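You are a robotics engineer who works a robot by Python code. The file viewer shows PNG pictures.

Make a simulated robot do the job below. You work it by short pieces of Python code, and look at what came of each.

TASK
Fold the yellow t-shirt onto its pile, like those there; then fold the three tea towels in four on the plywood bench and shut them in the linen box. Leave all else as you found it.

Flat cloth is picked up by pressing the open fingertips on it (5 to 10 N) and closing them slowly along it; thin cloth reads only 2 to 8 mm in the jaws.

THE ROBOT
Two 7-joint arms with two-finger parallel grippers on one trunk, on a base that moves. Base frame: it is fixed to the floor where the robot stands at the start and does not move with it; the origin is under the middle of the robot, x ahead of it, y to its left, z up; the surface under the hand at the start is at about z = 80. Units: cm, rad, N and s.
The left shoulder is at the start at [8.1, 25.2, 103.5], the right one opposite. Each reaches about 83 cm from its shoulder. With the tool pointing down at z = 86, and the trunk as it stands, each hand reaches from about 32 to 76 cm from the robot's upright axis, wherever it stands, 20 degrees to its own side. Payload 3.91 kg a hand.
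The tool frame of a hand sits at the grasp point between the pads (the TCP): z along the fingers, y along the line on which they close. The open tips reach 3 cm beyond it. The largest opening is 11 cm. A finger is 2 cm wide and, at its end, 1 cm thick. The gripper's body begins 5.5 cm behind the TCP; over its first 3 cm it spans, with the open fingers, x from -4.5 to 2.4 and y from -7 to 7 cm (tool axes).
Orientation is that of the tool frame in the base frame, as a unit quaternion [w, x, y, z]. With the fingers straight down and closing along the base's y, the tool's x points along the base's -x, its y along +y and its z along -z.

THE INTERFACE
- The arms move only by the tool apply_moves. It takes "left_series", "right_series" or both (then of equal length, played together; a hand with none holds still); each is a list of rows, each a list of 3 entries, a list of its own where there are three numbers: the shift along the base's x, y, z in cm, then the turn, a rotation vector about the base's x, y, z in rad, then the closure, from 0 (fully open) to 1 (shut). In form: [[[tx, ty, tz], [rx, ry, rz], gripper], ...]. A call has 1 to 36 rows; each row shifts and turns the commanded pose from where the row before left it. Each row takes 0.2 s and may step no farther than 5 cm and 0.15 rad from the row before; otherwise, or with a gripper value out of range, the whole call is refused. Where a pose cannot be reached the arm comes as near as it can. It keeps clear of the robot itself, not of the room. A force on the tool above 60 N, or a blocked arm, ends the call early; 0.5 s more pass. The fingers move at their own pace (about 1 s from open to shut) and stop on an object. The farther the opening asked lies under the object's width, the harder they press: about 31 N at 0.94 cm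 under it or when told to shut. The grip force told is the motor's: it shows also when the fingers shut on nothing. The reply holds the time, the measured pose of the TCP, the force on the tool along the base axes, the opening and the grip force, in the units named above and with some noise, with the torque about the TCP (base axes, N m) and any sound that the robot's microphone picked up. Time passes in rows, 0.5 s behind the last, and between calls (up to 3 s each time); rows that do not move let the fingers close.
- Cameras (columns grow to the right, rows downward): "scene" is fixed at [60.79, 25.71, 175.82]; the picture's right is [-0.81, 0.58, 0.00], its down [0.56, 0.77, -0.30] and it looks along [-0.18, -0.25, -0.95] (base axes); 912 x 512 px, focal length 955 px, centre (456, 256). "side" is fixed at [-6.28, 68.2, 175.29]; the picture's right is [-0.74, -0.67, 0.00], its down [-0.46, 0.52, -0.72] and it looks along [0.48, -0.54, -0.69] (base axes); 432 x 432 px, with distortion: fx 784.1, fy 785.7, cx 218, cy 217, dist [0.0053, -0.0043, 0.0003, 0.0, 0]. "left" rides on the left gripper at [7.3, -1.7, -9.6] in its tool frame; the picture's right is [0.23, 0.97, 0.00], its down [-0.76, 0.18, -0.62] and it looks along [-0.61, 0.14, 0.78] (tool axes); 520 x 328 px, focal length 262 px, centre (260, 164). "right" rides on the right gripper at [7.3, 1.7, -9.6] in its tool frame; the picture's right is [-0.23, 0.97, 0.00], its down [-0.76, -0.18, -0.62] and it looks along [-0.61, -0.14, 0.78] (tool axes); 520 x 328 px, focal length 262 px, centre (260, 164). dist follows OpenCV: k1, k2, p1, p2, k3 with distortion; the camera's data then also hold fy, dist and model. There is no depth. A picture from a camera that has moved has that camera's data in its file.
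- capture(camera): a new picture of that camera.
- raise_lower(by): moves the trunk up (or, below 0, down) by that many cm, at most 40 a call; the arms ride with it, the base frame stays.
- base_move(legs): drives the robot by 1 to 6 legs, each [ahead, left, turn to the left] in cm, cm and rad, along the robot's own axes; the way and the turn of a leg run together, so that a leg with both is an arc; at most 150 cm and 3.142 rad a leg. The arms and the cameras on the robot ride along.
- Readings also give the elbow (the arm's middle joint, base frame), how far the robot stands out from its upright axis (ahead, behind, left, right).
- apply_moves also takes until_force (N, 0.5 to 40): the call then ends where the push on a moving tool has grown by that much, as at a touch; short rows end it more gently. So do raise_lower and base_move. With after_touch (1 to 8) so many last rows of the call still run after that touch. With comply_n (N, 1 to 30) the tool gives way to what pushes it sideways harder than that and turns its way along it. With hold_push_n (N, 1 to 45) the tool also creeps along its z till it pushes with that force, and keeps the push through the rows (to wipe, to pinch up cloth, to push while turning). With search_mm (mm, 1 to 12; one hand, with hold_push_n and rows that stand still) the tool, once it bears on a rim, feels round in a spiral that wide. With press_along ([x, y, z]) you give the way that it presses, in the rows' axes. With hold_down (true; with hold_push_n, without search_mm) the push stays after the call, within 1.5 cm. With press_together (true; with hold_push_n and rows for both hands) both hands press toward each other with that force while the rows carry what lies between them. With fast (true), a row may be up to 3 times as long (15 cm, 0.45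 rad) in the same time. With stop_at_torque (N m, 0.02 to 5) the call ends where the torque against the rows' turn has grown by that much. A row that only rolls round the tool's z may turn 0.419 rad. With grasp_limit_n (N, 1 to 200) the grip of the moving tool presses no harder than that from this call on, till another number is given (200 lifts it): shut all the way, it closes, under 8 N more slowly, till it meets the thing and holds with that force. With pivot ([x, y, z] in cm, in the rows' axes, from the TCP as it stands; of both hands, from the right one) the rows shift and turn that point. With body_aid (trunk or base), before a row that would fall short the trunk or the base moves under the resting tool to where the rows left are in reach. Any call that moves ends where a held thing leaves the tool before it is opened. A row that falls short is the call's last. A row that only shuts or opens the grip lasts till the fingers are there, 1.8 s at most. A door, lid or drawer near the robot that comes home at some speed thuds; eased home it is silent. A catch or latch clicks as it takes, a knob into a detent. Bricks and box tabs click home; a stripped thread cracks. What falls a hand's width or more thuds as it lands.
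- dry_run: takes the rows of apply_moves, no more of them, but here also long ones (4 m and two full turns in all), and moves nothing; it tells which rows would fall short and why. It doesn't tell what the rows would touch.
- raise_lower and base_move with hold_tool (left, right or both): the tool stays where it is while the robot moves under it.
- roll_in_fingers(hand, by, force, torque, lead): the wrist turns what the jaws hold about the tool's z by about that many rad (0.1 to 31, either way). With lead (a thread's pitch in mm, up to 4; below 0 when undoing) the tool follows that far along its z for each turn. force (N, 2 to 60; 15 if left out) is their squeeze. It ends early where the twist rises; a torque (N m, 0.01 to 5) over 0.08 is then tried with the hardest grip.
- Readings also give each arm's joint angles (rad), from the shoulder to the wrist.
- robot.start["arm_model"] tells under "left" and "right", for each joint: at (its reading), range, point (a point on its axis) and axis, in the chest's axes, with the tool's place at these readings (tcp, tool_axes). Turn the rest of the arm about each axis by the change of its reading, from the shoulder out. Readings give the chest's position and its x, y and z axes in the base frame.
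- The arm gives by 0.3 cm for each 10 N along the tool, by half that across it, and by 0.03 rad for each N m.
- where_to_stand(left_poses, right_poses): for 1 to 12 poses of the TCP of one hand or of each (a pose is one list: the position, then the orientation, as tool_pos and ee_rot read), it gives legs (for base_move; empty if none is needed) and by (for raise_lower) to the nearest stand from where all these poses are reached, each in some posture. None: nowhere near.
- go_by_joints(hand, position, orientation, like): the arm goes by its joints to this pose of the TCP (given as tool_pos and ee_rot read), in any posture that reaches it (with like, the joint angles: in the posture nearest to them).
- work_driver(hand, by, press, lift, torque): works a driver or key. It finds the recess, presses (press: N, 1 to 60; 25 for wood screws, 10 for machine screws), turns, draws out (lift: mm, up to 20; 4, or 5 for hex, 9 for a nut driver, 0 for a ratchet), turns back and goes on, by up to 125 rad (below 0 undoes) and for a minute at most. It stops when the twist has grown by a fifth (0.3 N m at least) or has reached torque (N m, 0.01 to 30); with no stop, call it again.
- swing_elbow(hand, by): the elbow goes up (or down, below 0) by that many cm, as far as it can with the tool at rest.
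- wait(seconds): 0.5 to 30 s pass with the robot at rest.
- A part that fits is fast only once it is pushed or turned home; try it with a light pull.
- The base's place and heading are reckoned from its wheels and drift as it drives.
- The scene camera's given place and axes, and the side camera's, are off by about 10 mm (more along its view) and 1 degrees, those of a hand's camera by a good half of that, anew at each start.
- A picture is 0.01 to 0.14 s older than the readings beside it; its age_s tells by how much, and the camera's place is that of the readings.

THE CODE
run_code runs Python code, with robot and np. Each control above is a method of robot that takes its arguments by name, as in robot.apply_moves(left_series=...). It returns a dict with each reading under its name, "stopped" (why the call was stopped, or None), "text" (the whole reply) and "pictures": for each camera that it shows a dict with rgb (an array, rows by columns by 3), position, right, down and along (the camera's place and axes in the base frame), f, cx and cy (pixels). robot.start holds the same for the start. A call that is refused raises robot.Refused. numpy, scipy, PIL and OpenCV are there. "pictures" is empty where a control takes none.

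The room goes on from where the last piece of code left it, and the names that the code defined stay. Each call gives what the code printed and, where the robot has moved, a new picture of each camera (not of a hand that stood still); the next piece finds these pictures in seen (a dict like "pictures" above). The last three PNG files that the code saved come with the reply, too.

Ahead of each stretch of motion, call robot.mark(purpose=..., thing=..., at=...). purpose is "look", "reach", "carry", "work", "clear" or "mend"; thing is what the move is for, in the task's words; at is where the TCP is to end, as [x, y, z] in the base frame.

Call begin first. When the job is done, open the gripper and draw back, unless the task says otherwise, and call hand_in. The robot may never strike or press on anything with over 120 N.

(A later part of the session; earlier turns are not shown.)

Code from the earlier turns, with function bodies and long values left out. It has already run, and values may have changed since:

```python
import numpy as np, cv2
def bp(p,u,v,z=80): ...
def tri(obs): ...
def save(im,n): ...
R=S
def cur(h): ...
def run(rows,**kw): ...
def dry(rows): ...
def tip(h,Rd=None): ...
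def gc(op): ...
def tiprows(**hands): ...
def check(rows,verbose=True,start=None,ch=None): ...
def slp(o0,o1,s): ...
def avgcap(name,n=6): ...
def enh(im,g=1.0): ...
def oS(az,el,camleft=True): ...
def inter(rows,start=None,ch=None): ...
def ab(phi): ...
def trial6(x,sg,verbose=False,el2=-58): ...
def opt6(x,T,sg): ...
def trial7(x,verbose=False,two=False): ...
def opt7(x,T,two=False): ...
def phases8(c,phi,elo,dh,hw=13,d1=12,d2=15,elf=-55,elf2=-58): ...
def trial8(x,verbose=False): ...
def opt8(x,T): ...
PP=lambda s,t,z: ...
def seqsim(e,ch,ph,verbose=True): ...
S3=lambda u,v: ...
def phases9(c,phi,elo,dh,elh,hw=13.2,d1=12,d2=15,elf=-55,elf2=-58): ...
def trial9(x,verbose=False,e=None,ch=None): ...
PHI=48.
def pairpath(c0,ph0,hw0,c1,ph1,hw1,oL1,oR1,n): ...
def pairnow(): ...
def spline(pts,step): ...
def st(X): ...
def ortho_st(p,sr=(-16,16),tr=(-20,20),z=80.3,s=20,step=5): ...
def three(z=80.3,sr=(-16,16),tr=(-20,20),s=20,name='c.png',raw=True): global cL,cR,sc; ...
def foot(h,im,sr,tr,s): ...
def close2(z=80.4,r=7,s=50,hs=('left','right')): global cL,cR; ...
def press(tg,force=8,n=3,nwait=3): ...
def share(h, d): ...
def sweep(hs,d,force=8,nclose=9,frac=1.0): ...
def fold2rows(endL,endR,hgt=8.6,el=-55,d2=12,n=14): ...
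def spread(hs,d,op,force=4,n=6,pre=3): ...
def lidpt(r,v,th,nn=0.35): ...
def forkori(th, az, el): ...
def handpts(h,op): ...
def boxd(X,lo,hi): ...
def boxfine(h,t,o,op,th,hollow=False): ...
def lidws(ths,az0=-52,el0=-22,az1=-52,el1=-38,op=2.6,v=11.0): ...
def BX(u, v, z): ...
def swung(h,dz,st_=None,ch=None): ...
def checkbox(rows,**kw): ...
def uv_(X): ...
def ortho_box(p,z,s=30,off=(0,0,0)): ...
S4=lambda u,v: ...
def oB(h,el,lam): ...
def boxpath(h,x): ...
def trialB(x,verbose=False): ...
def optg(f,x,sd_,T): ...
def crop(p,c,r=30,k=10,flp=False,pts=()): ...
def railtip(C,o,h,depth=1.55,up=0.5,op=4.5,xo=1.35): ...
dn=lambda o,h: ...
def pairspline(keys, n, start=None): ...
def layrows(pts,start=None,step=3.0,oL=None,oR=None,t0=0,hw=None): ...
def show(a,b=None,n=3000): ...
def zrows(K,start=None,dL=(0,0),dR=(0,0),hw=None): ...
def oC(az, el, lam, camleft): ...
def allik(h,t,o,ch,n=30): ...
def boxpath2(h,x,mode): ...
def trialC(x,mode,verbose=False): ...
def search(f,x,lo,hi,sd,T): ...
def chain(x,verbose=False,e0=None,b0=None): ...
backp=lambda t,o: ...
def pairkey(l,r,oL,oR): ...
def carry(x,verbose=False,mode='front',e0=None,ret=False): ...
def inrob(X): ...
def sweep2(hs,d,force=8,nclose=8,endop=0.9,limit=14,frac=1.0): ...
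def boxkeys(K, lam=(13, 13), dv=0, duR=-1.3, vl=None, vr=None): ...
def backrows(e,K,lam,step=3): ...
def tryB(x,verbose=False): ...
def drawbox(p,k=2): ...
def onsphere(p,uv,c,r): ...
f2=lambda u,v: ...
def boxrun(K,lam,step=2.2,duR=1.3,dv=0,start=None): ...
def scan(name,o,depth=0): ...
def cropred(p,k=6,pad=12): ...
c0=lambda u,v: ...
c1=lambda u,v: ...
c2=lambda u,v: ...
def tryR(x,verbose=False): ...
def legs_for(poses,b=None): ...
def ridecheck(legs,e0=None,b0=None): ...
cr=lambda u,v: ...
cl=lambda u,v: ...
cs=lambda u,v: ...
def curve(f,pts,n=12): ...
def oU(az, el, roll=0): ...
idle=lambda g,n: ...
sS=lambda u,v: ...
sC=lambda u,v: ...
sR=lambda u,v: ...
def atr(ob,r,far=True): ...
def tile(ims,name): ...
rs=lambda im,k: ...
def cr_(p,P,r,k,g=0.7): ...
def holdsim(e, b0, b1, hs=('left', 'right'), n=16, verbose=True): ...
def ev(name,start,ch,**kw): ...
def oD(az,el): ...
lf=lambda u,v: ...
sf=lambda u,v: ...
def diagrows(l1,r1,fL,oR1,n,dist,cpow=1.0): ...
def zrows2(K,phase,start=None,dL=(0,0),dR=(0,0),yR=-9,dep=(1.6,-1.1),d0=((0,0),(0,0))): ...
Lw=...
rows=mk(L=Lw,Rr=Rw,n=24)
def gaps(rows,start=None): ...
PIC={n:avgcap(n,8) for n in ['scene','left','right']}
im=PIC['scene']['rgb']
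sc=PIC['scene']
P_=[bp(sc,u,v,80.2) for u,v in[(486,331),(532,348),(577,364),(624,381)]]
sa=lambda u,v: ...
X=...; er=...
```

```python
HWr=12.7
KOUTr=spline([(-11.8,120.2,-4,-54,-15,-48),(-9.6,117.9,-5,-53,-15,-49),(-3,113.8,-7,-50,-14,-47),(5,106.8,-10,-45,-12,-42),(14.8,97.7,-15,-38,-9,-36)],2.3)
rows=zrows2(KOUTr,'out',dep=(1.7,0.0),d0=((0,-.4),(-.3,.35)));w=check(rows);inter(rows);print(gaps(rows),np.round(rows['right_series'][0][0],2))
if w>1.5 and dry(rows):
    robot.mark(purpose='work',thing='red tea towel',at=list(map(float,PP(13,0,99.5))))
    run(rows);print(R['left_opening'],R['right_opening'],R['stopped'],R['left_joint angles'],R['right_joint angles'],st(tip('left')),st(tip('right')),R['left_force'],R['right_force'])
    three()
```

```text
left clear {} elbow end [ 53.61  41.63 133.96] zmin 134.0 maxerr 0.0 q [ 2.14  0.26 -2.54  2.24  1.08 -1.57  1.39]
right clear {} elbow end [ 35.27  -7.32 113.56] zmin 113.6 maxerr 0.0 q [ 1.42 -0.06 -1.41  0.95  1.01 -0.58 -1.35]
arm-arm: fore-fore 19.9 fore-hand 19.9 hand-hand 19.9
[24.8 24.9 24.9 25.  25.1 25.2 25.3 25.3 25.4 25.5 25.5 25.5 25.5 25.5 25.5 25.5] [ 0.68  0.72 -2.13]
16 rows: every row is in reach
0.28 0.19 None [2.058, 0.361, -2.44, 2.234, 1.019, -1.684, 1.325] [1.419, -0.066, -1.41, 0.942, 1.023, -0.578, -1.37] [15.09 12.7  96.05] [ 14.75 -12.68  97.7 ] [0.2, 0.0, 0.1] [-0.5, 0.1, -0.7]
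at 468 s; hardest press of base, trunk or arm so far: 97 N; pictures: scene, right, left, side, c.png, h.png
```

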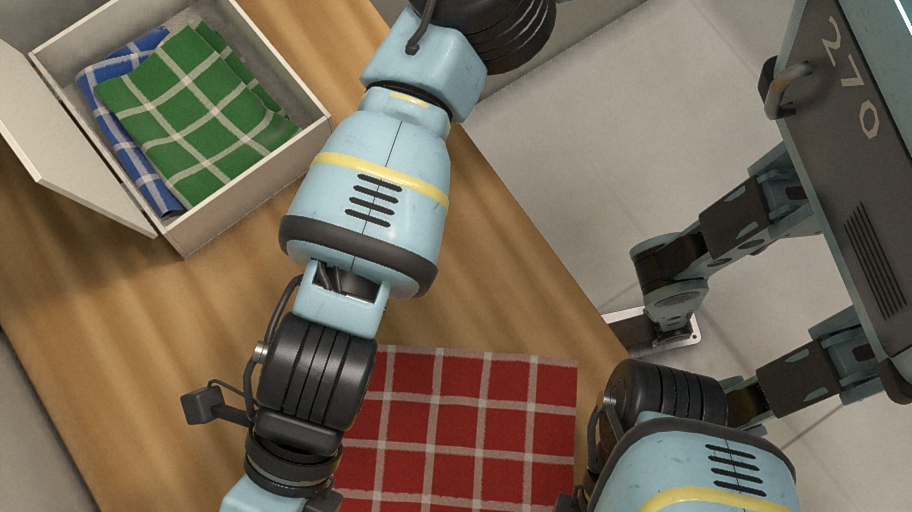

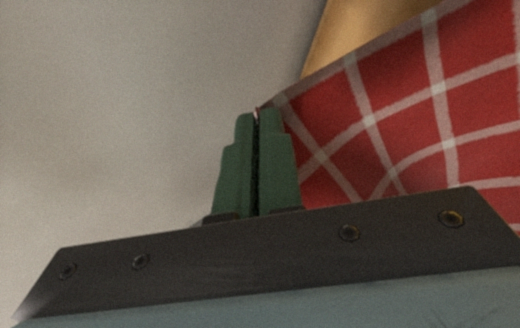

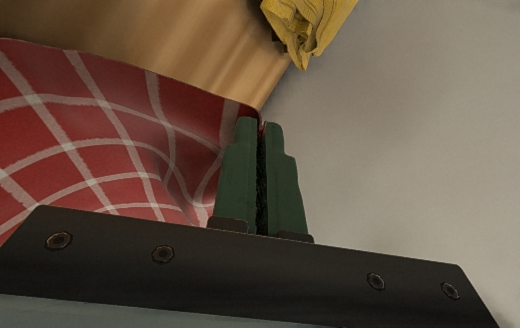

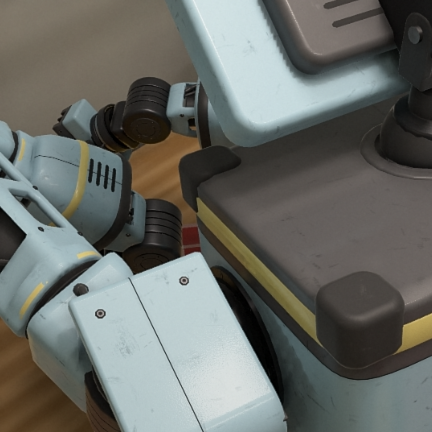

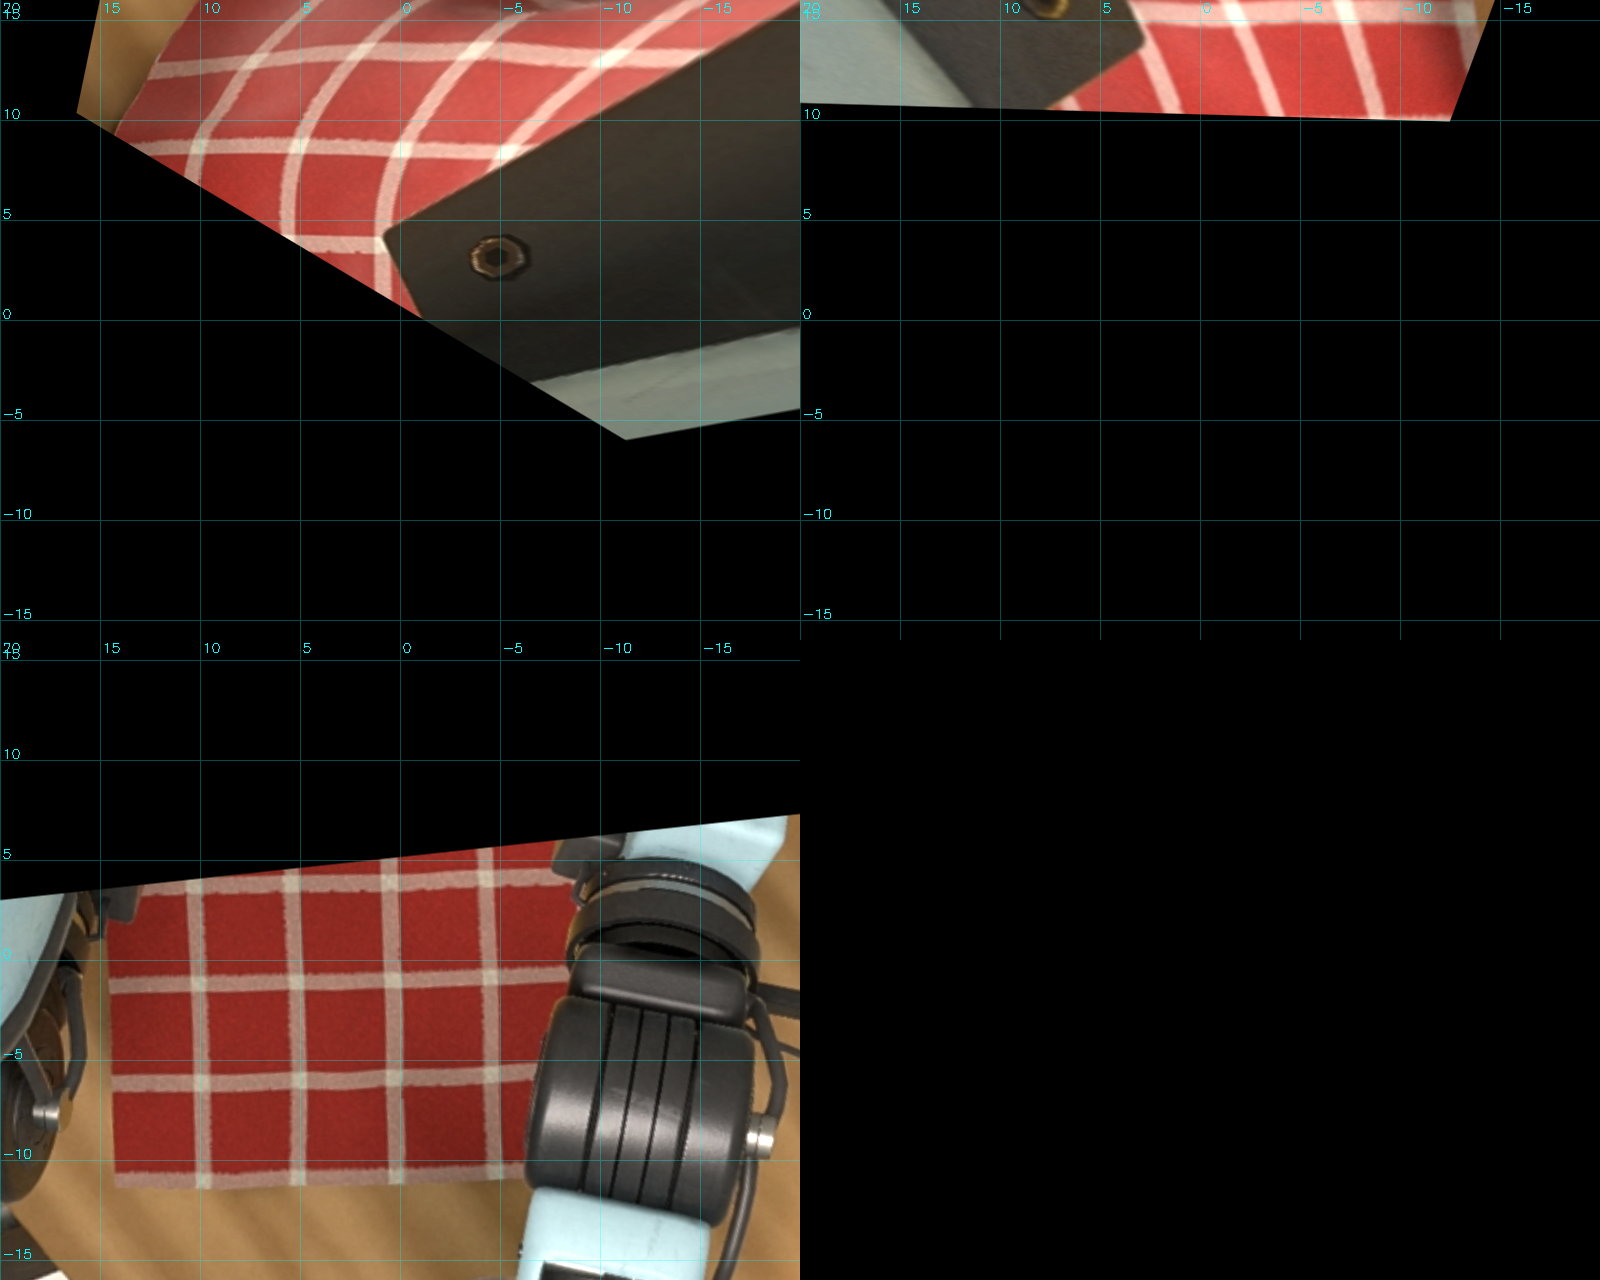

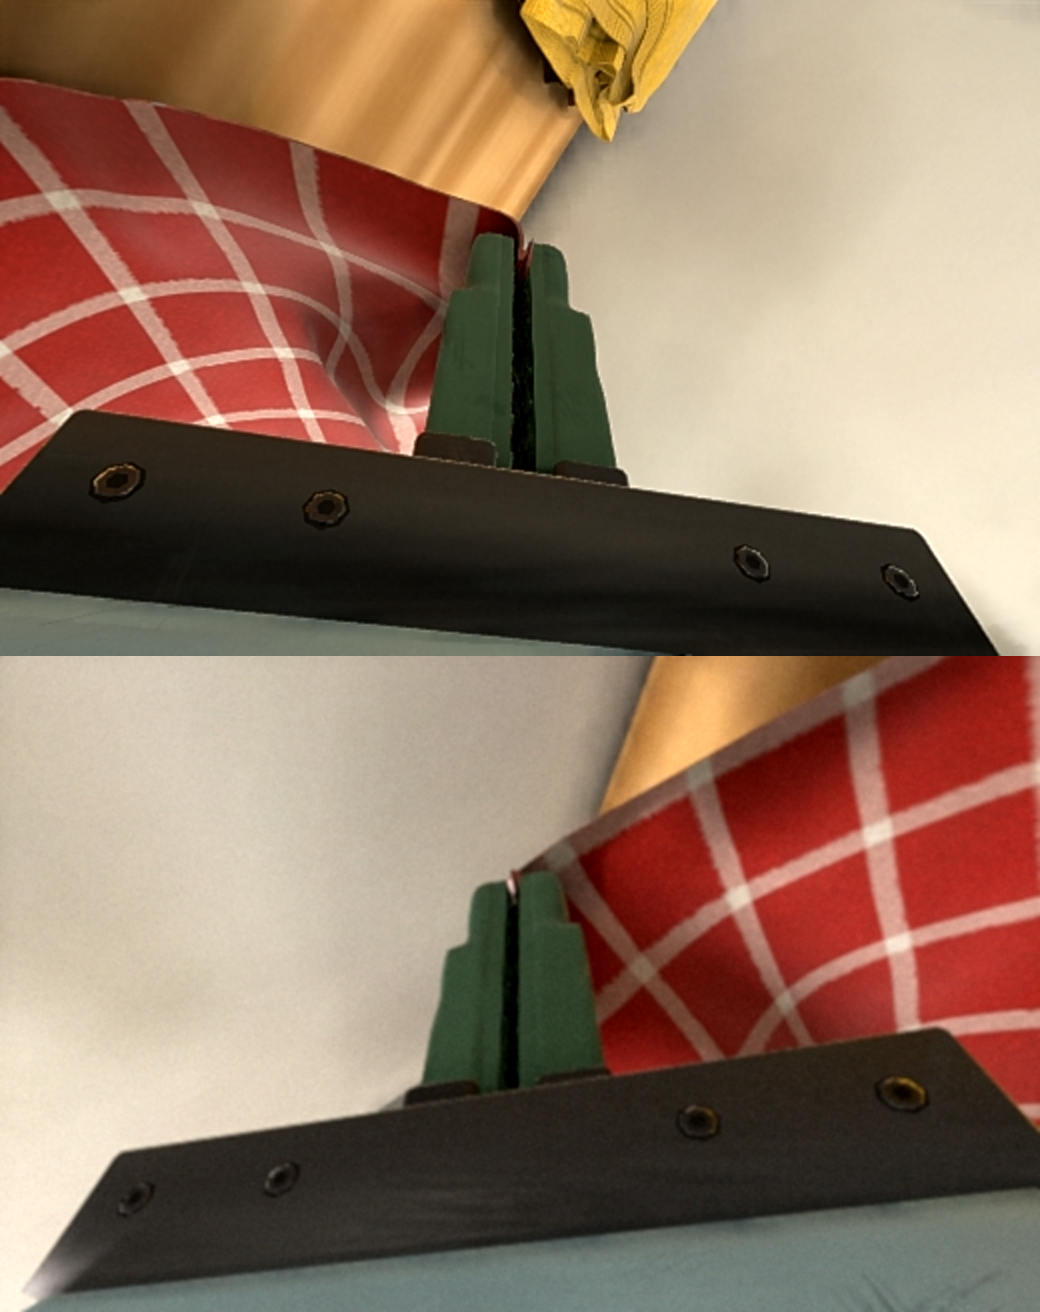

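```python
KBr=spline([(14.8,97.7,-15,-38,-9,-36),(8.8,95.2,-14,-40,-10,-40),(3.4,91.5,-13,-43,-11,-43),(-0.6,88.5,-12,-46,-12,-46),(-5.1,85.4,-12,-49,-12,-49),(-8.5,83.2,-12,-50,-12,-50)],2.1)
print(np.round(KBr[:,:2],1))
rb=zrows2(KBr,'back',dep=(1.7,0.0),dL=(-0.2,0.2),dR=(0.1,-0.55));w=check(rb);inter(rb);print(gaps(rb))
n1=int(np.argmax(KBr[:,0]<-3.5))+1;rb1={k:v[:n1] for k,v in rb.items()};rb2={k:v[n1:] for k,v in rb.items()}
if w>1.5 and dry(rb):
    robot.mark(purpose='work',thing='red tea towel',at=list(map(float,PP(-10,0,85))))
    run(rb1);print(R['left_opening'],R['right_opening'],R['stopped'],R['left_joint angles'],R['right_joint angles'],st(tip('left')),st(tip('right')))
    three()
```

```text
[[13.5 97.3]
 [12.2 96.8]
 [10.7 96.1]
 [ 8.9 95.3]
 [ 7.  94.1]
 [ 4.9 92.6]
 [ 2.8 91.1]
 [ 0.7 89.5]
 [-1.3 88. ]
 [-3.2 86.7]
 [-4.8 85.6]
 [-6.2 84.7]
 [-7.4 83.9]
 [-8.5 83.2]]
left clear {'bench': (4.9, 'body')} elbow end [ 49.35  28.67 117.19] zmin 117.2 maxerr 0.0 q [ 1.6  -0.13 -2.24  1.79  1.17 -1.7   1.51]
right clear {'bench': (5.2, 'body'), 'box': (3.9, 'cam')} elbow end [ 24.38 -22.61 108.75] zmin 108.7 maxerr 0.0 q [ 1.23  0.49 -1.52  1.47  0.89 -0.65 -1.25]
arm-arm: fore-fore 23.5 fore-hand 23.5 hand-hand 23.8
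[25.5 25.6 25.7 25.8 25.9 26.  26.1 26.2 26.2 26.2 26.2 26.2 26.2 26.2]
14 rows: every row is in reach
0.28 0.19 None [1.669, -0.042, -2.248, 1.902, 1.159, -1.696, 1.517] [1.248, 0.412, -1.487, 1.436, 0.888, -0.684, -1.232] [-3.41 12.99 84.88] [ -4.67 -13.15  85.59]
at 471 s; hardest press of base, trunk or arm so far: 97 N; pictures: scene, right, left, side, c.png, h.png
```

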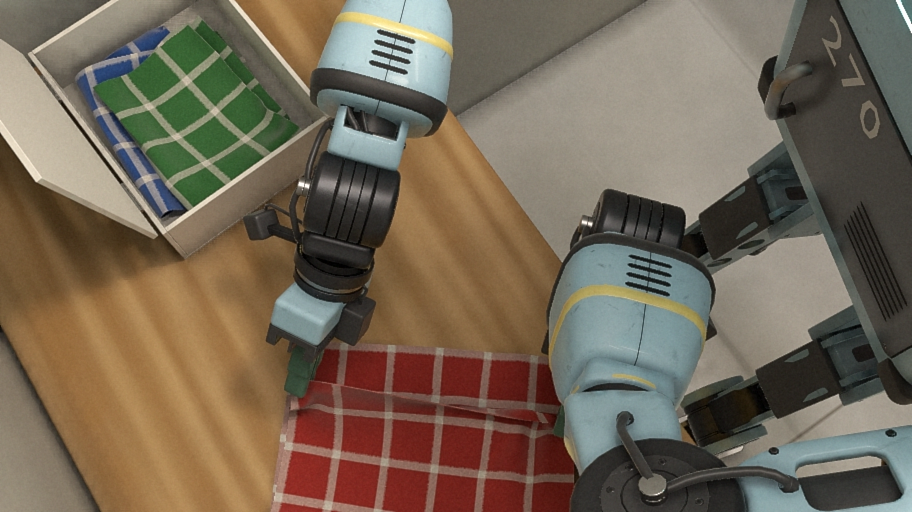

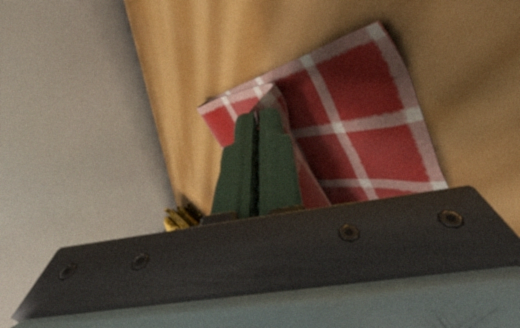

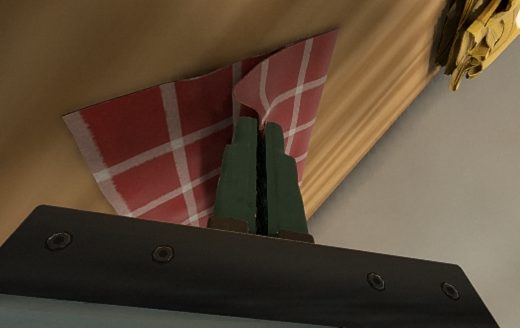

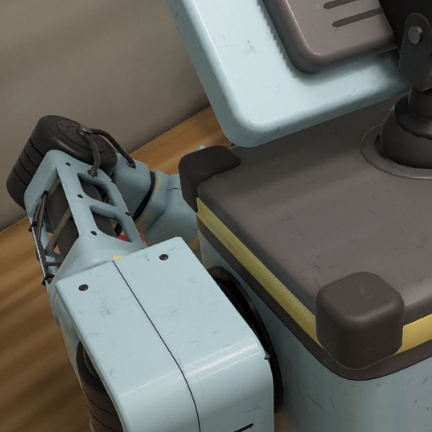

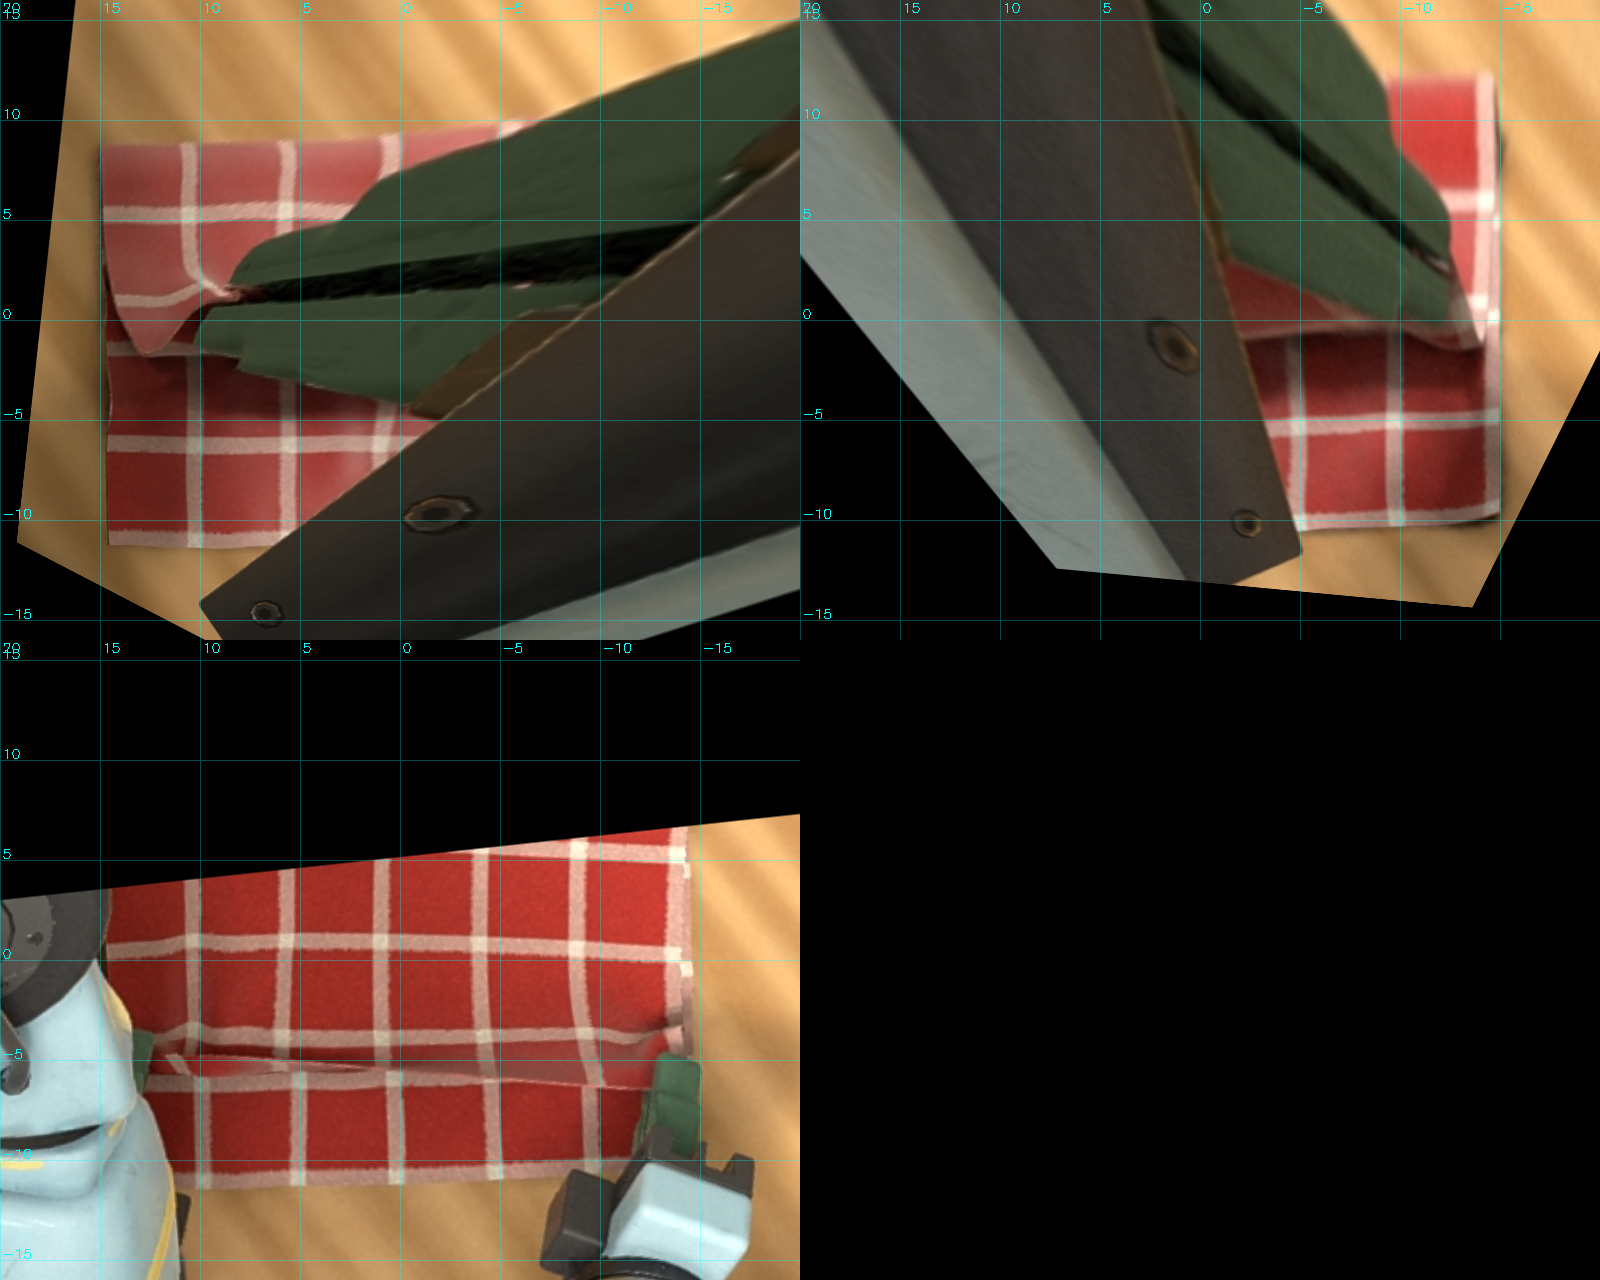

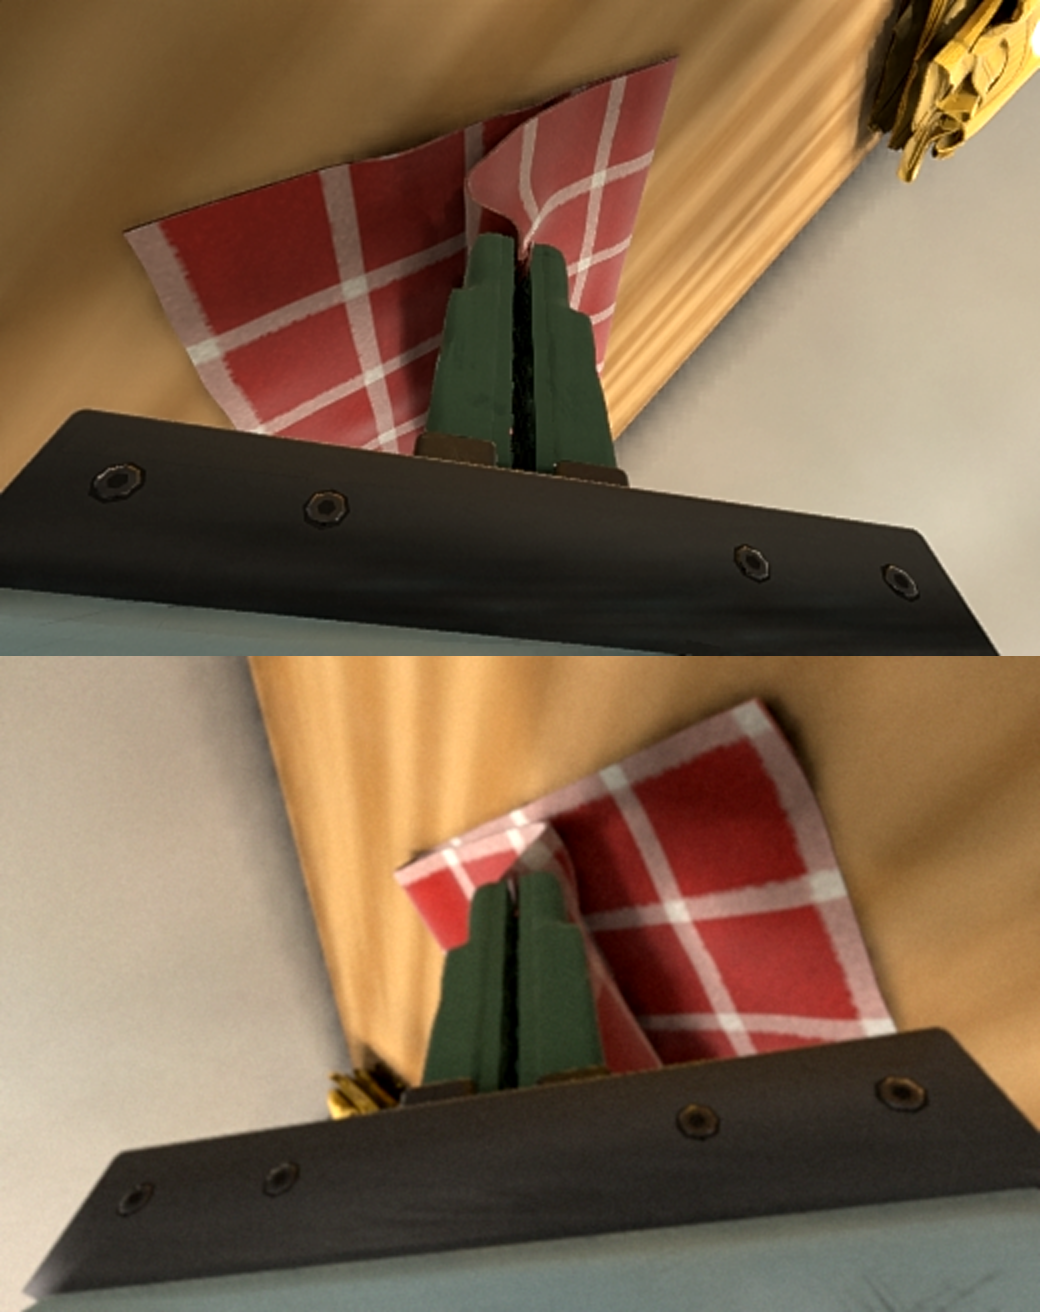

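```python
oL1=oS(PHI-12,-50);oR1=oS(PHI-21,-53,False)
L=[(PP(-4.8,13.0,84.0),oL1),(PP(-6.2,13.0,83.2),oL1),(PP(-7.5,13.05,82.5),oL1),(PP(-8.4,13.05,82.0),oL1)]
Rr=[(PP(-6.1,-13.3,84.6),slp(cur('right')[1],oR1,.3)),(PP(-7.5,-13.4,83.6),slp(cur('right')[1],oR1,.6)),(PP(-8.7,-13.5,82.8),oR1),(PP(-9.6,-13.55,82.3),oR1)]
rows=tiprows(left=L,right=Rr);w=check(rows)
if w>1.5 and dry(rows):
    run(rows);print(R['left_opening'],R['right_opening'],R['stopped'],st(tip('left')),st(tip('right')),R['left_force'],R['right_force'])
    three()
```

```text
left clear {'bench': (4.0, 'body')} elbow end [ 48.42  27.72 116.28] zmin 116.3 maxerr 0.0 q [ 1.57 -0.17 -2.24  1.75  1.17 -1.7   1.52]
right clear {'bench': (4.9, 'body'), 'box': (2.9, 'cam')} elbow end [ 24.33 -22.66 108.93] zmin 108.9 maxerr 0.0 q [ 1.23  0.49 -1.52  1.45  0.95 -0.68 -1.29]
4 rows: every row is in reach
0.28 0.19 None [-8.49 12.96 82.  ] [ -9.61 -13.56  82.34] [1.8, -1.8, 0.5] [-1.5, 2.1, -0.5]
at 472 s; hardest press of base, trunk or arm so far: 97 N; pictures: scene, right, left, side, c.png, h.png
```

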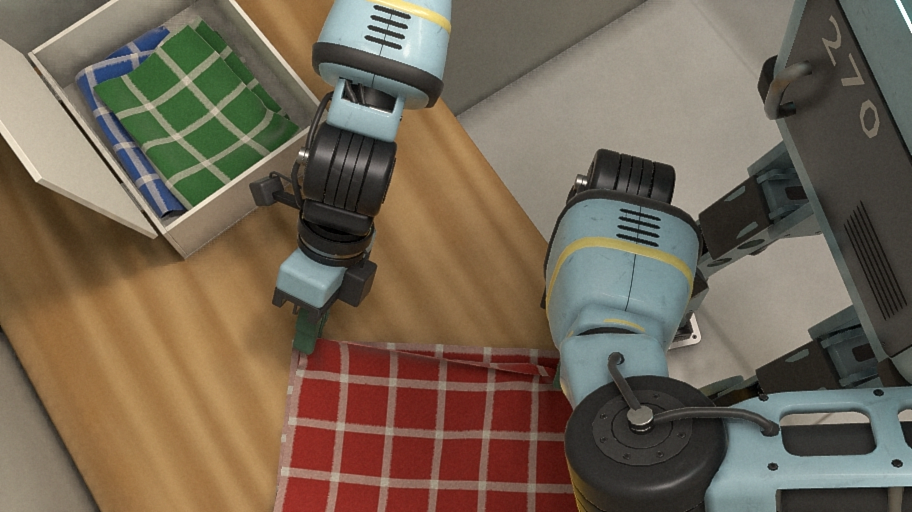

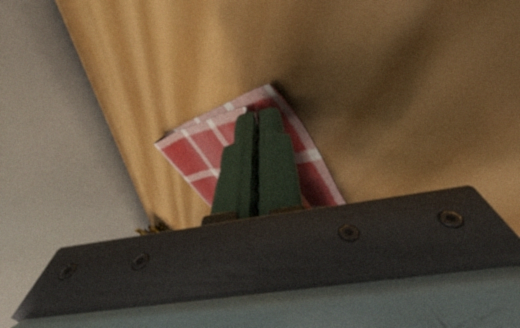

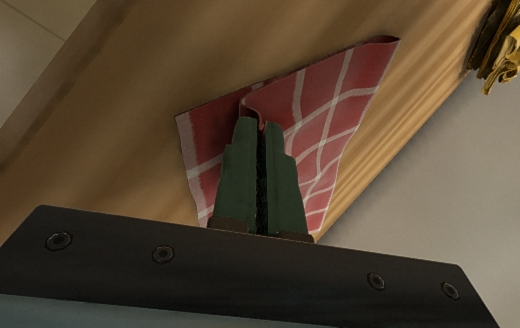

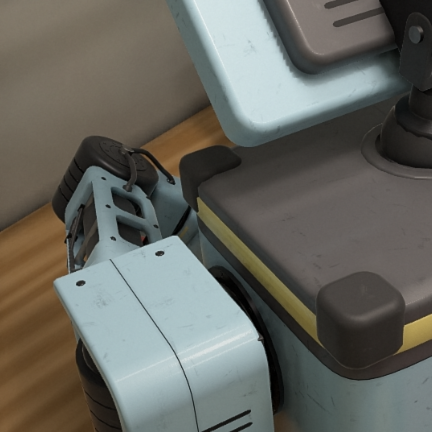

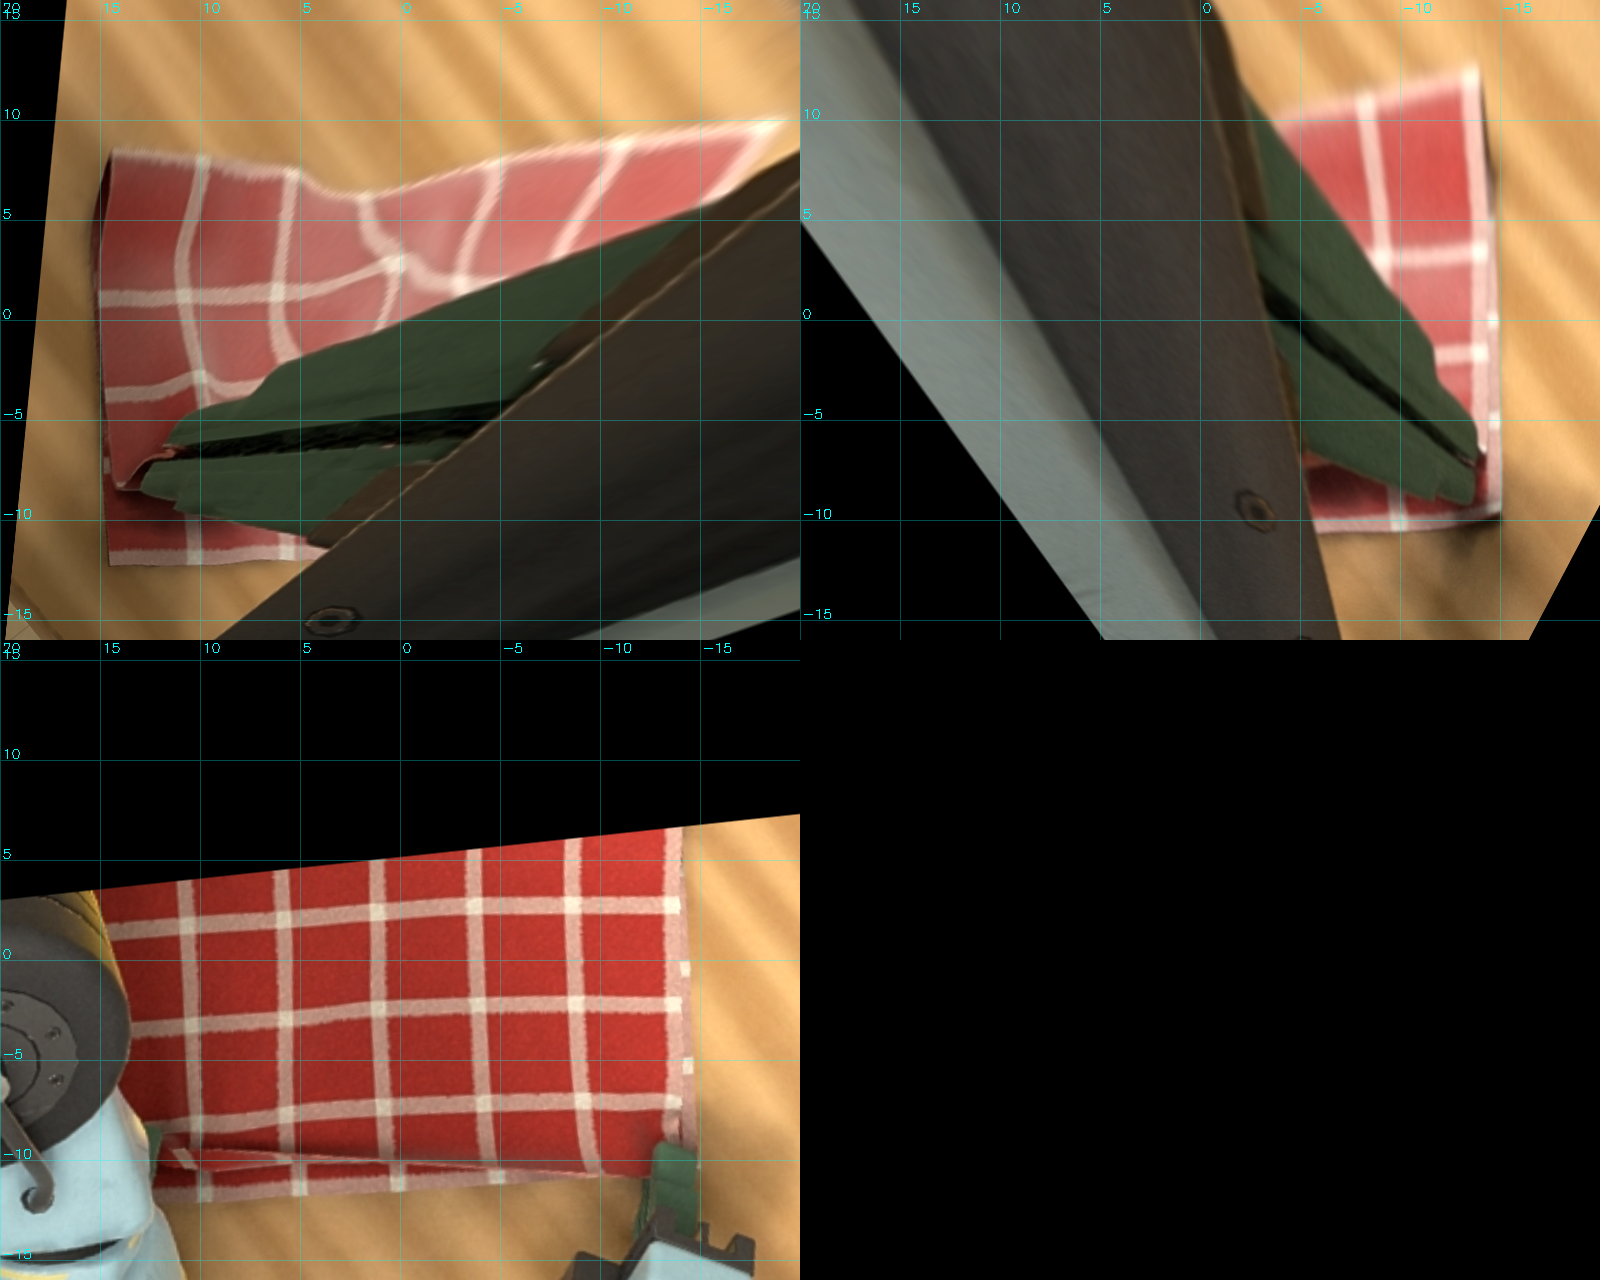

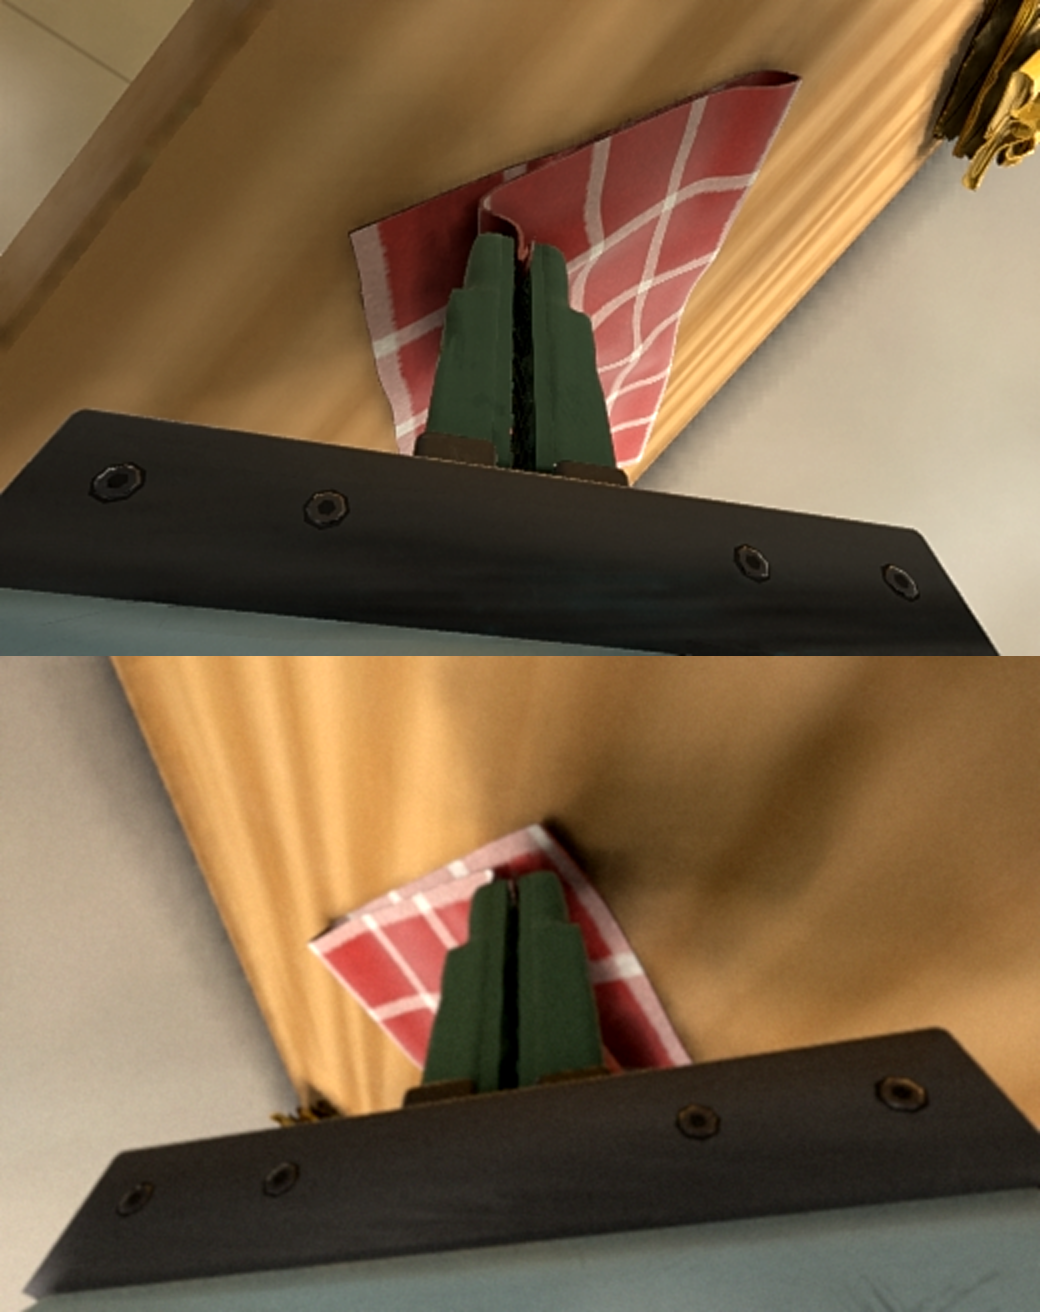

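```python
L=[(PP(-8.5,12.95,82.2),oL1,gc(1.3)),(PP(-8.6,12.95,82.3),oL1,gc(2.0)),(PP(-9.8,12.95,82.3),oL1,gc(2.0)),(PP(-11.3,12.95,82.5),oL1,gc(2.0)),(PP(-12.6,12.95,83.2),oL1,gc(2.2)),(PP(-13.2,12.9,85),oL1,gc(3.0))]
Rr=[(PP(-9.6,-13.55,82.4),oR1,gc(1.3)),(PP(-9.7,-13.55,82.6),oR1,gc(2.2)),(PP(-10.1,-13.6,83.0),oR1,gc(2.8)),(PP(-10.7,-13.7,83.7),oR1,gc(3.0)),(PP(-11.2,-13.7,84.4),oR1,gc(3.0)),(PP(-11.6,-13.7,85.2),oR1,gc(3.0))]
rows=tiprows(left=L,right=Rr);w=check(rows)
if w>1.5 and dry(rows):
    robot.mark(purpose='clear',thing='red tea towel',at=list(map(float,PP(-14,0,87))))
    run(rows);print(R['left_opening'],R['right_opening'],R['stopped'],st(tip('left')),st(tip('right')))
    three()
```

```text
left clear {'bench': (4.2, 'body')} elbow end [ 46.51  24.99 116.85] zmin 115.7 maxerr 0.0 q [ 1.57 -0.26 -2.15  1.71  1.24 -1.79  1.52]
right clear {'bench': (5.0, 'body'), 'box': (3.0, 'cam')} elbow end [ 22.98 -24.82 110.35] zmin 108.9 maxerr 0.0 q [ 1.26  0.57 -1.5   1.56  0.97 -0.73 -1.29]
6 rows: every row is in reach
2.98 3.13 None [-13.15  12.94  85.  ] [-11.59 -13.7   85.18]
at 474 s; hardest press of base, trunk or arm so far: 97 N; pictures: scene, right, left, side, c.png, h.png
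```

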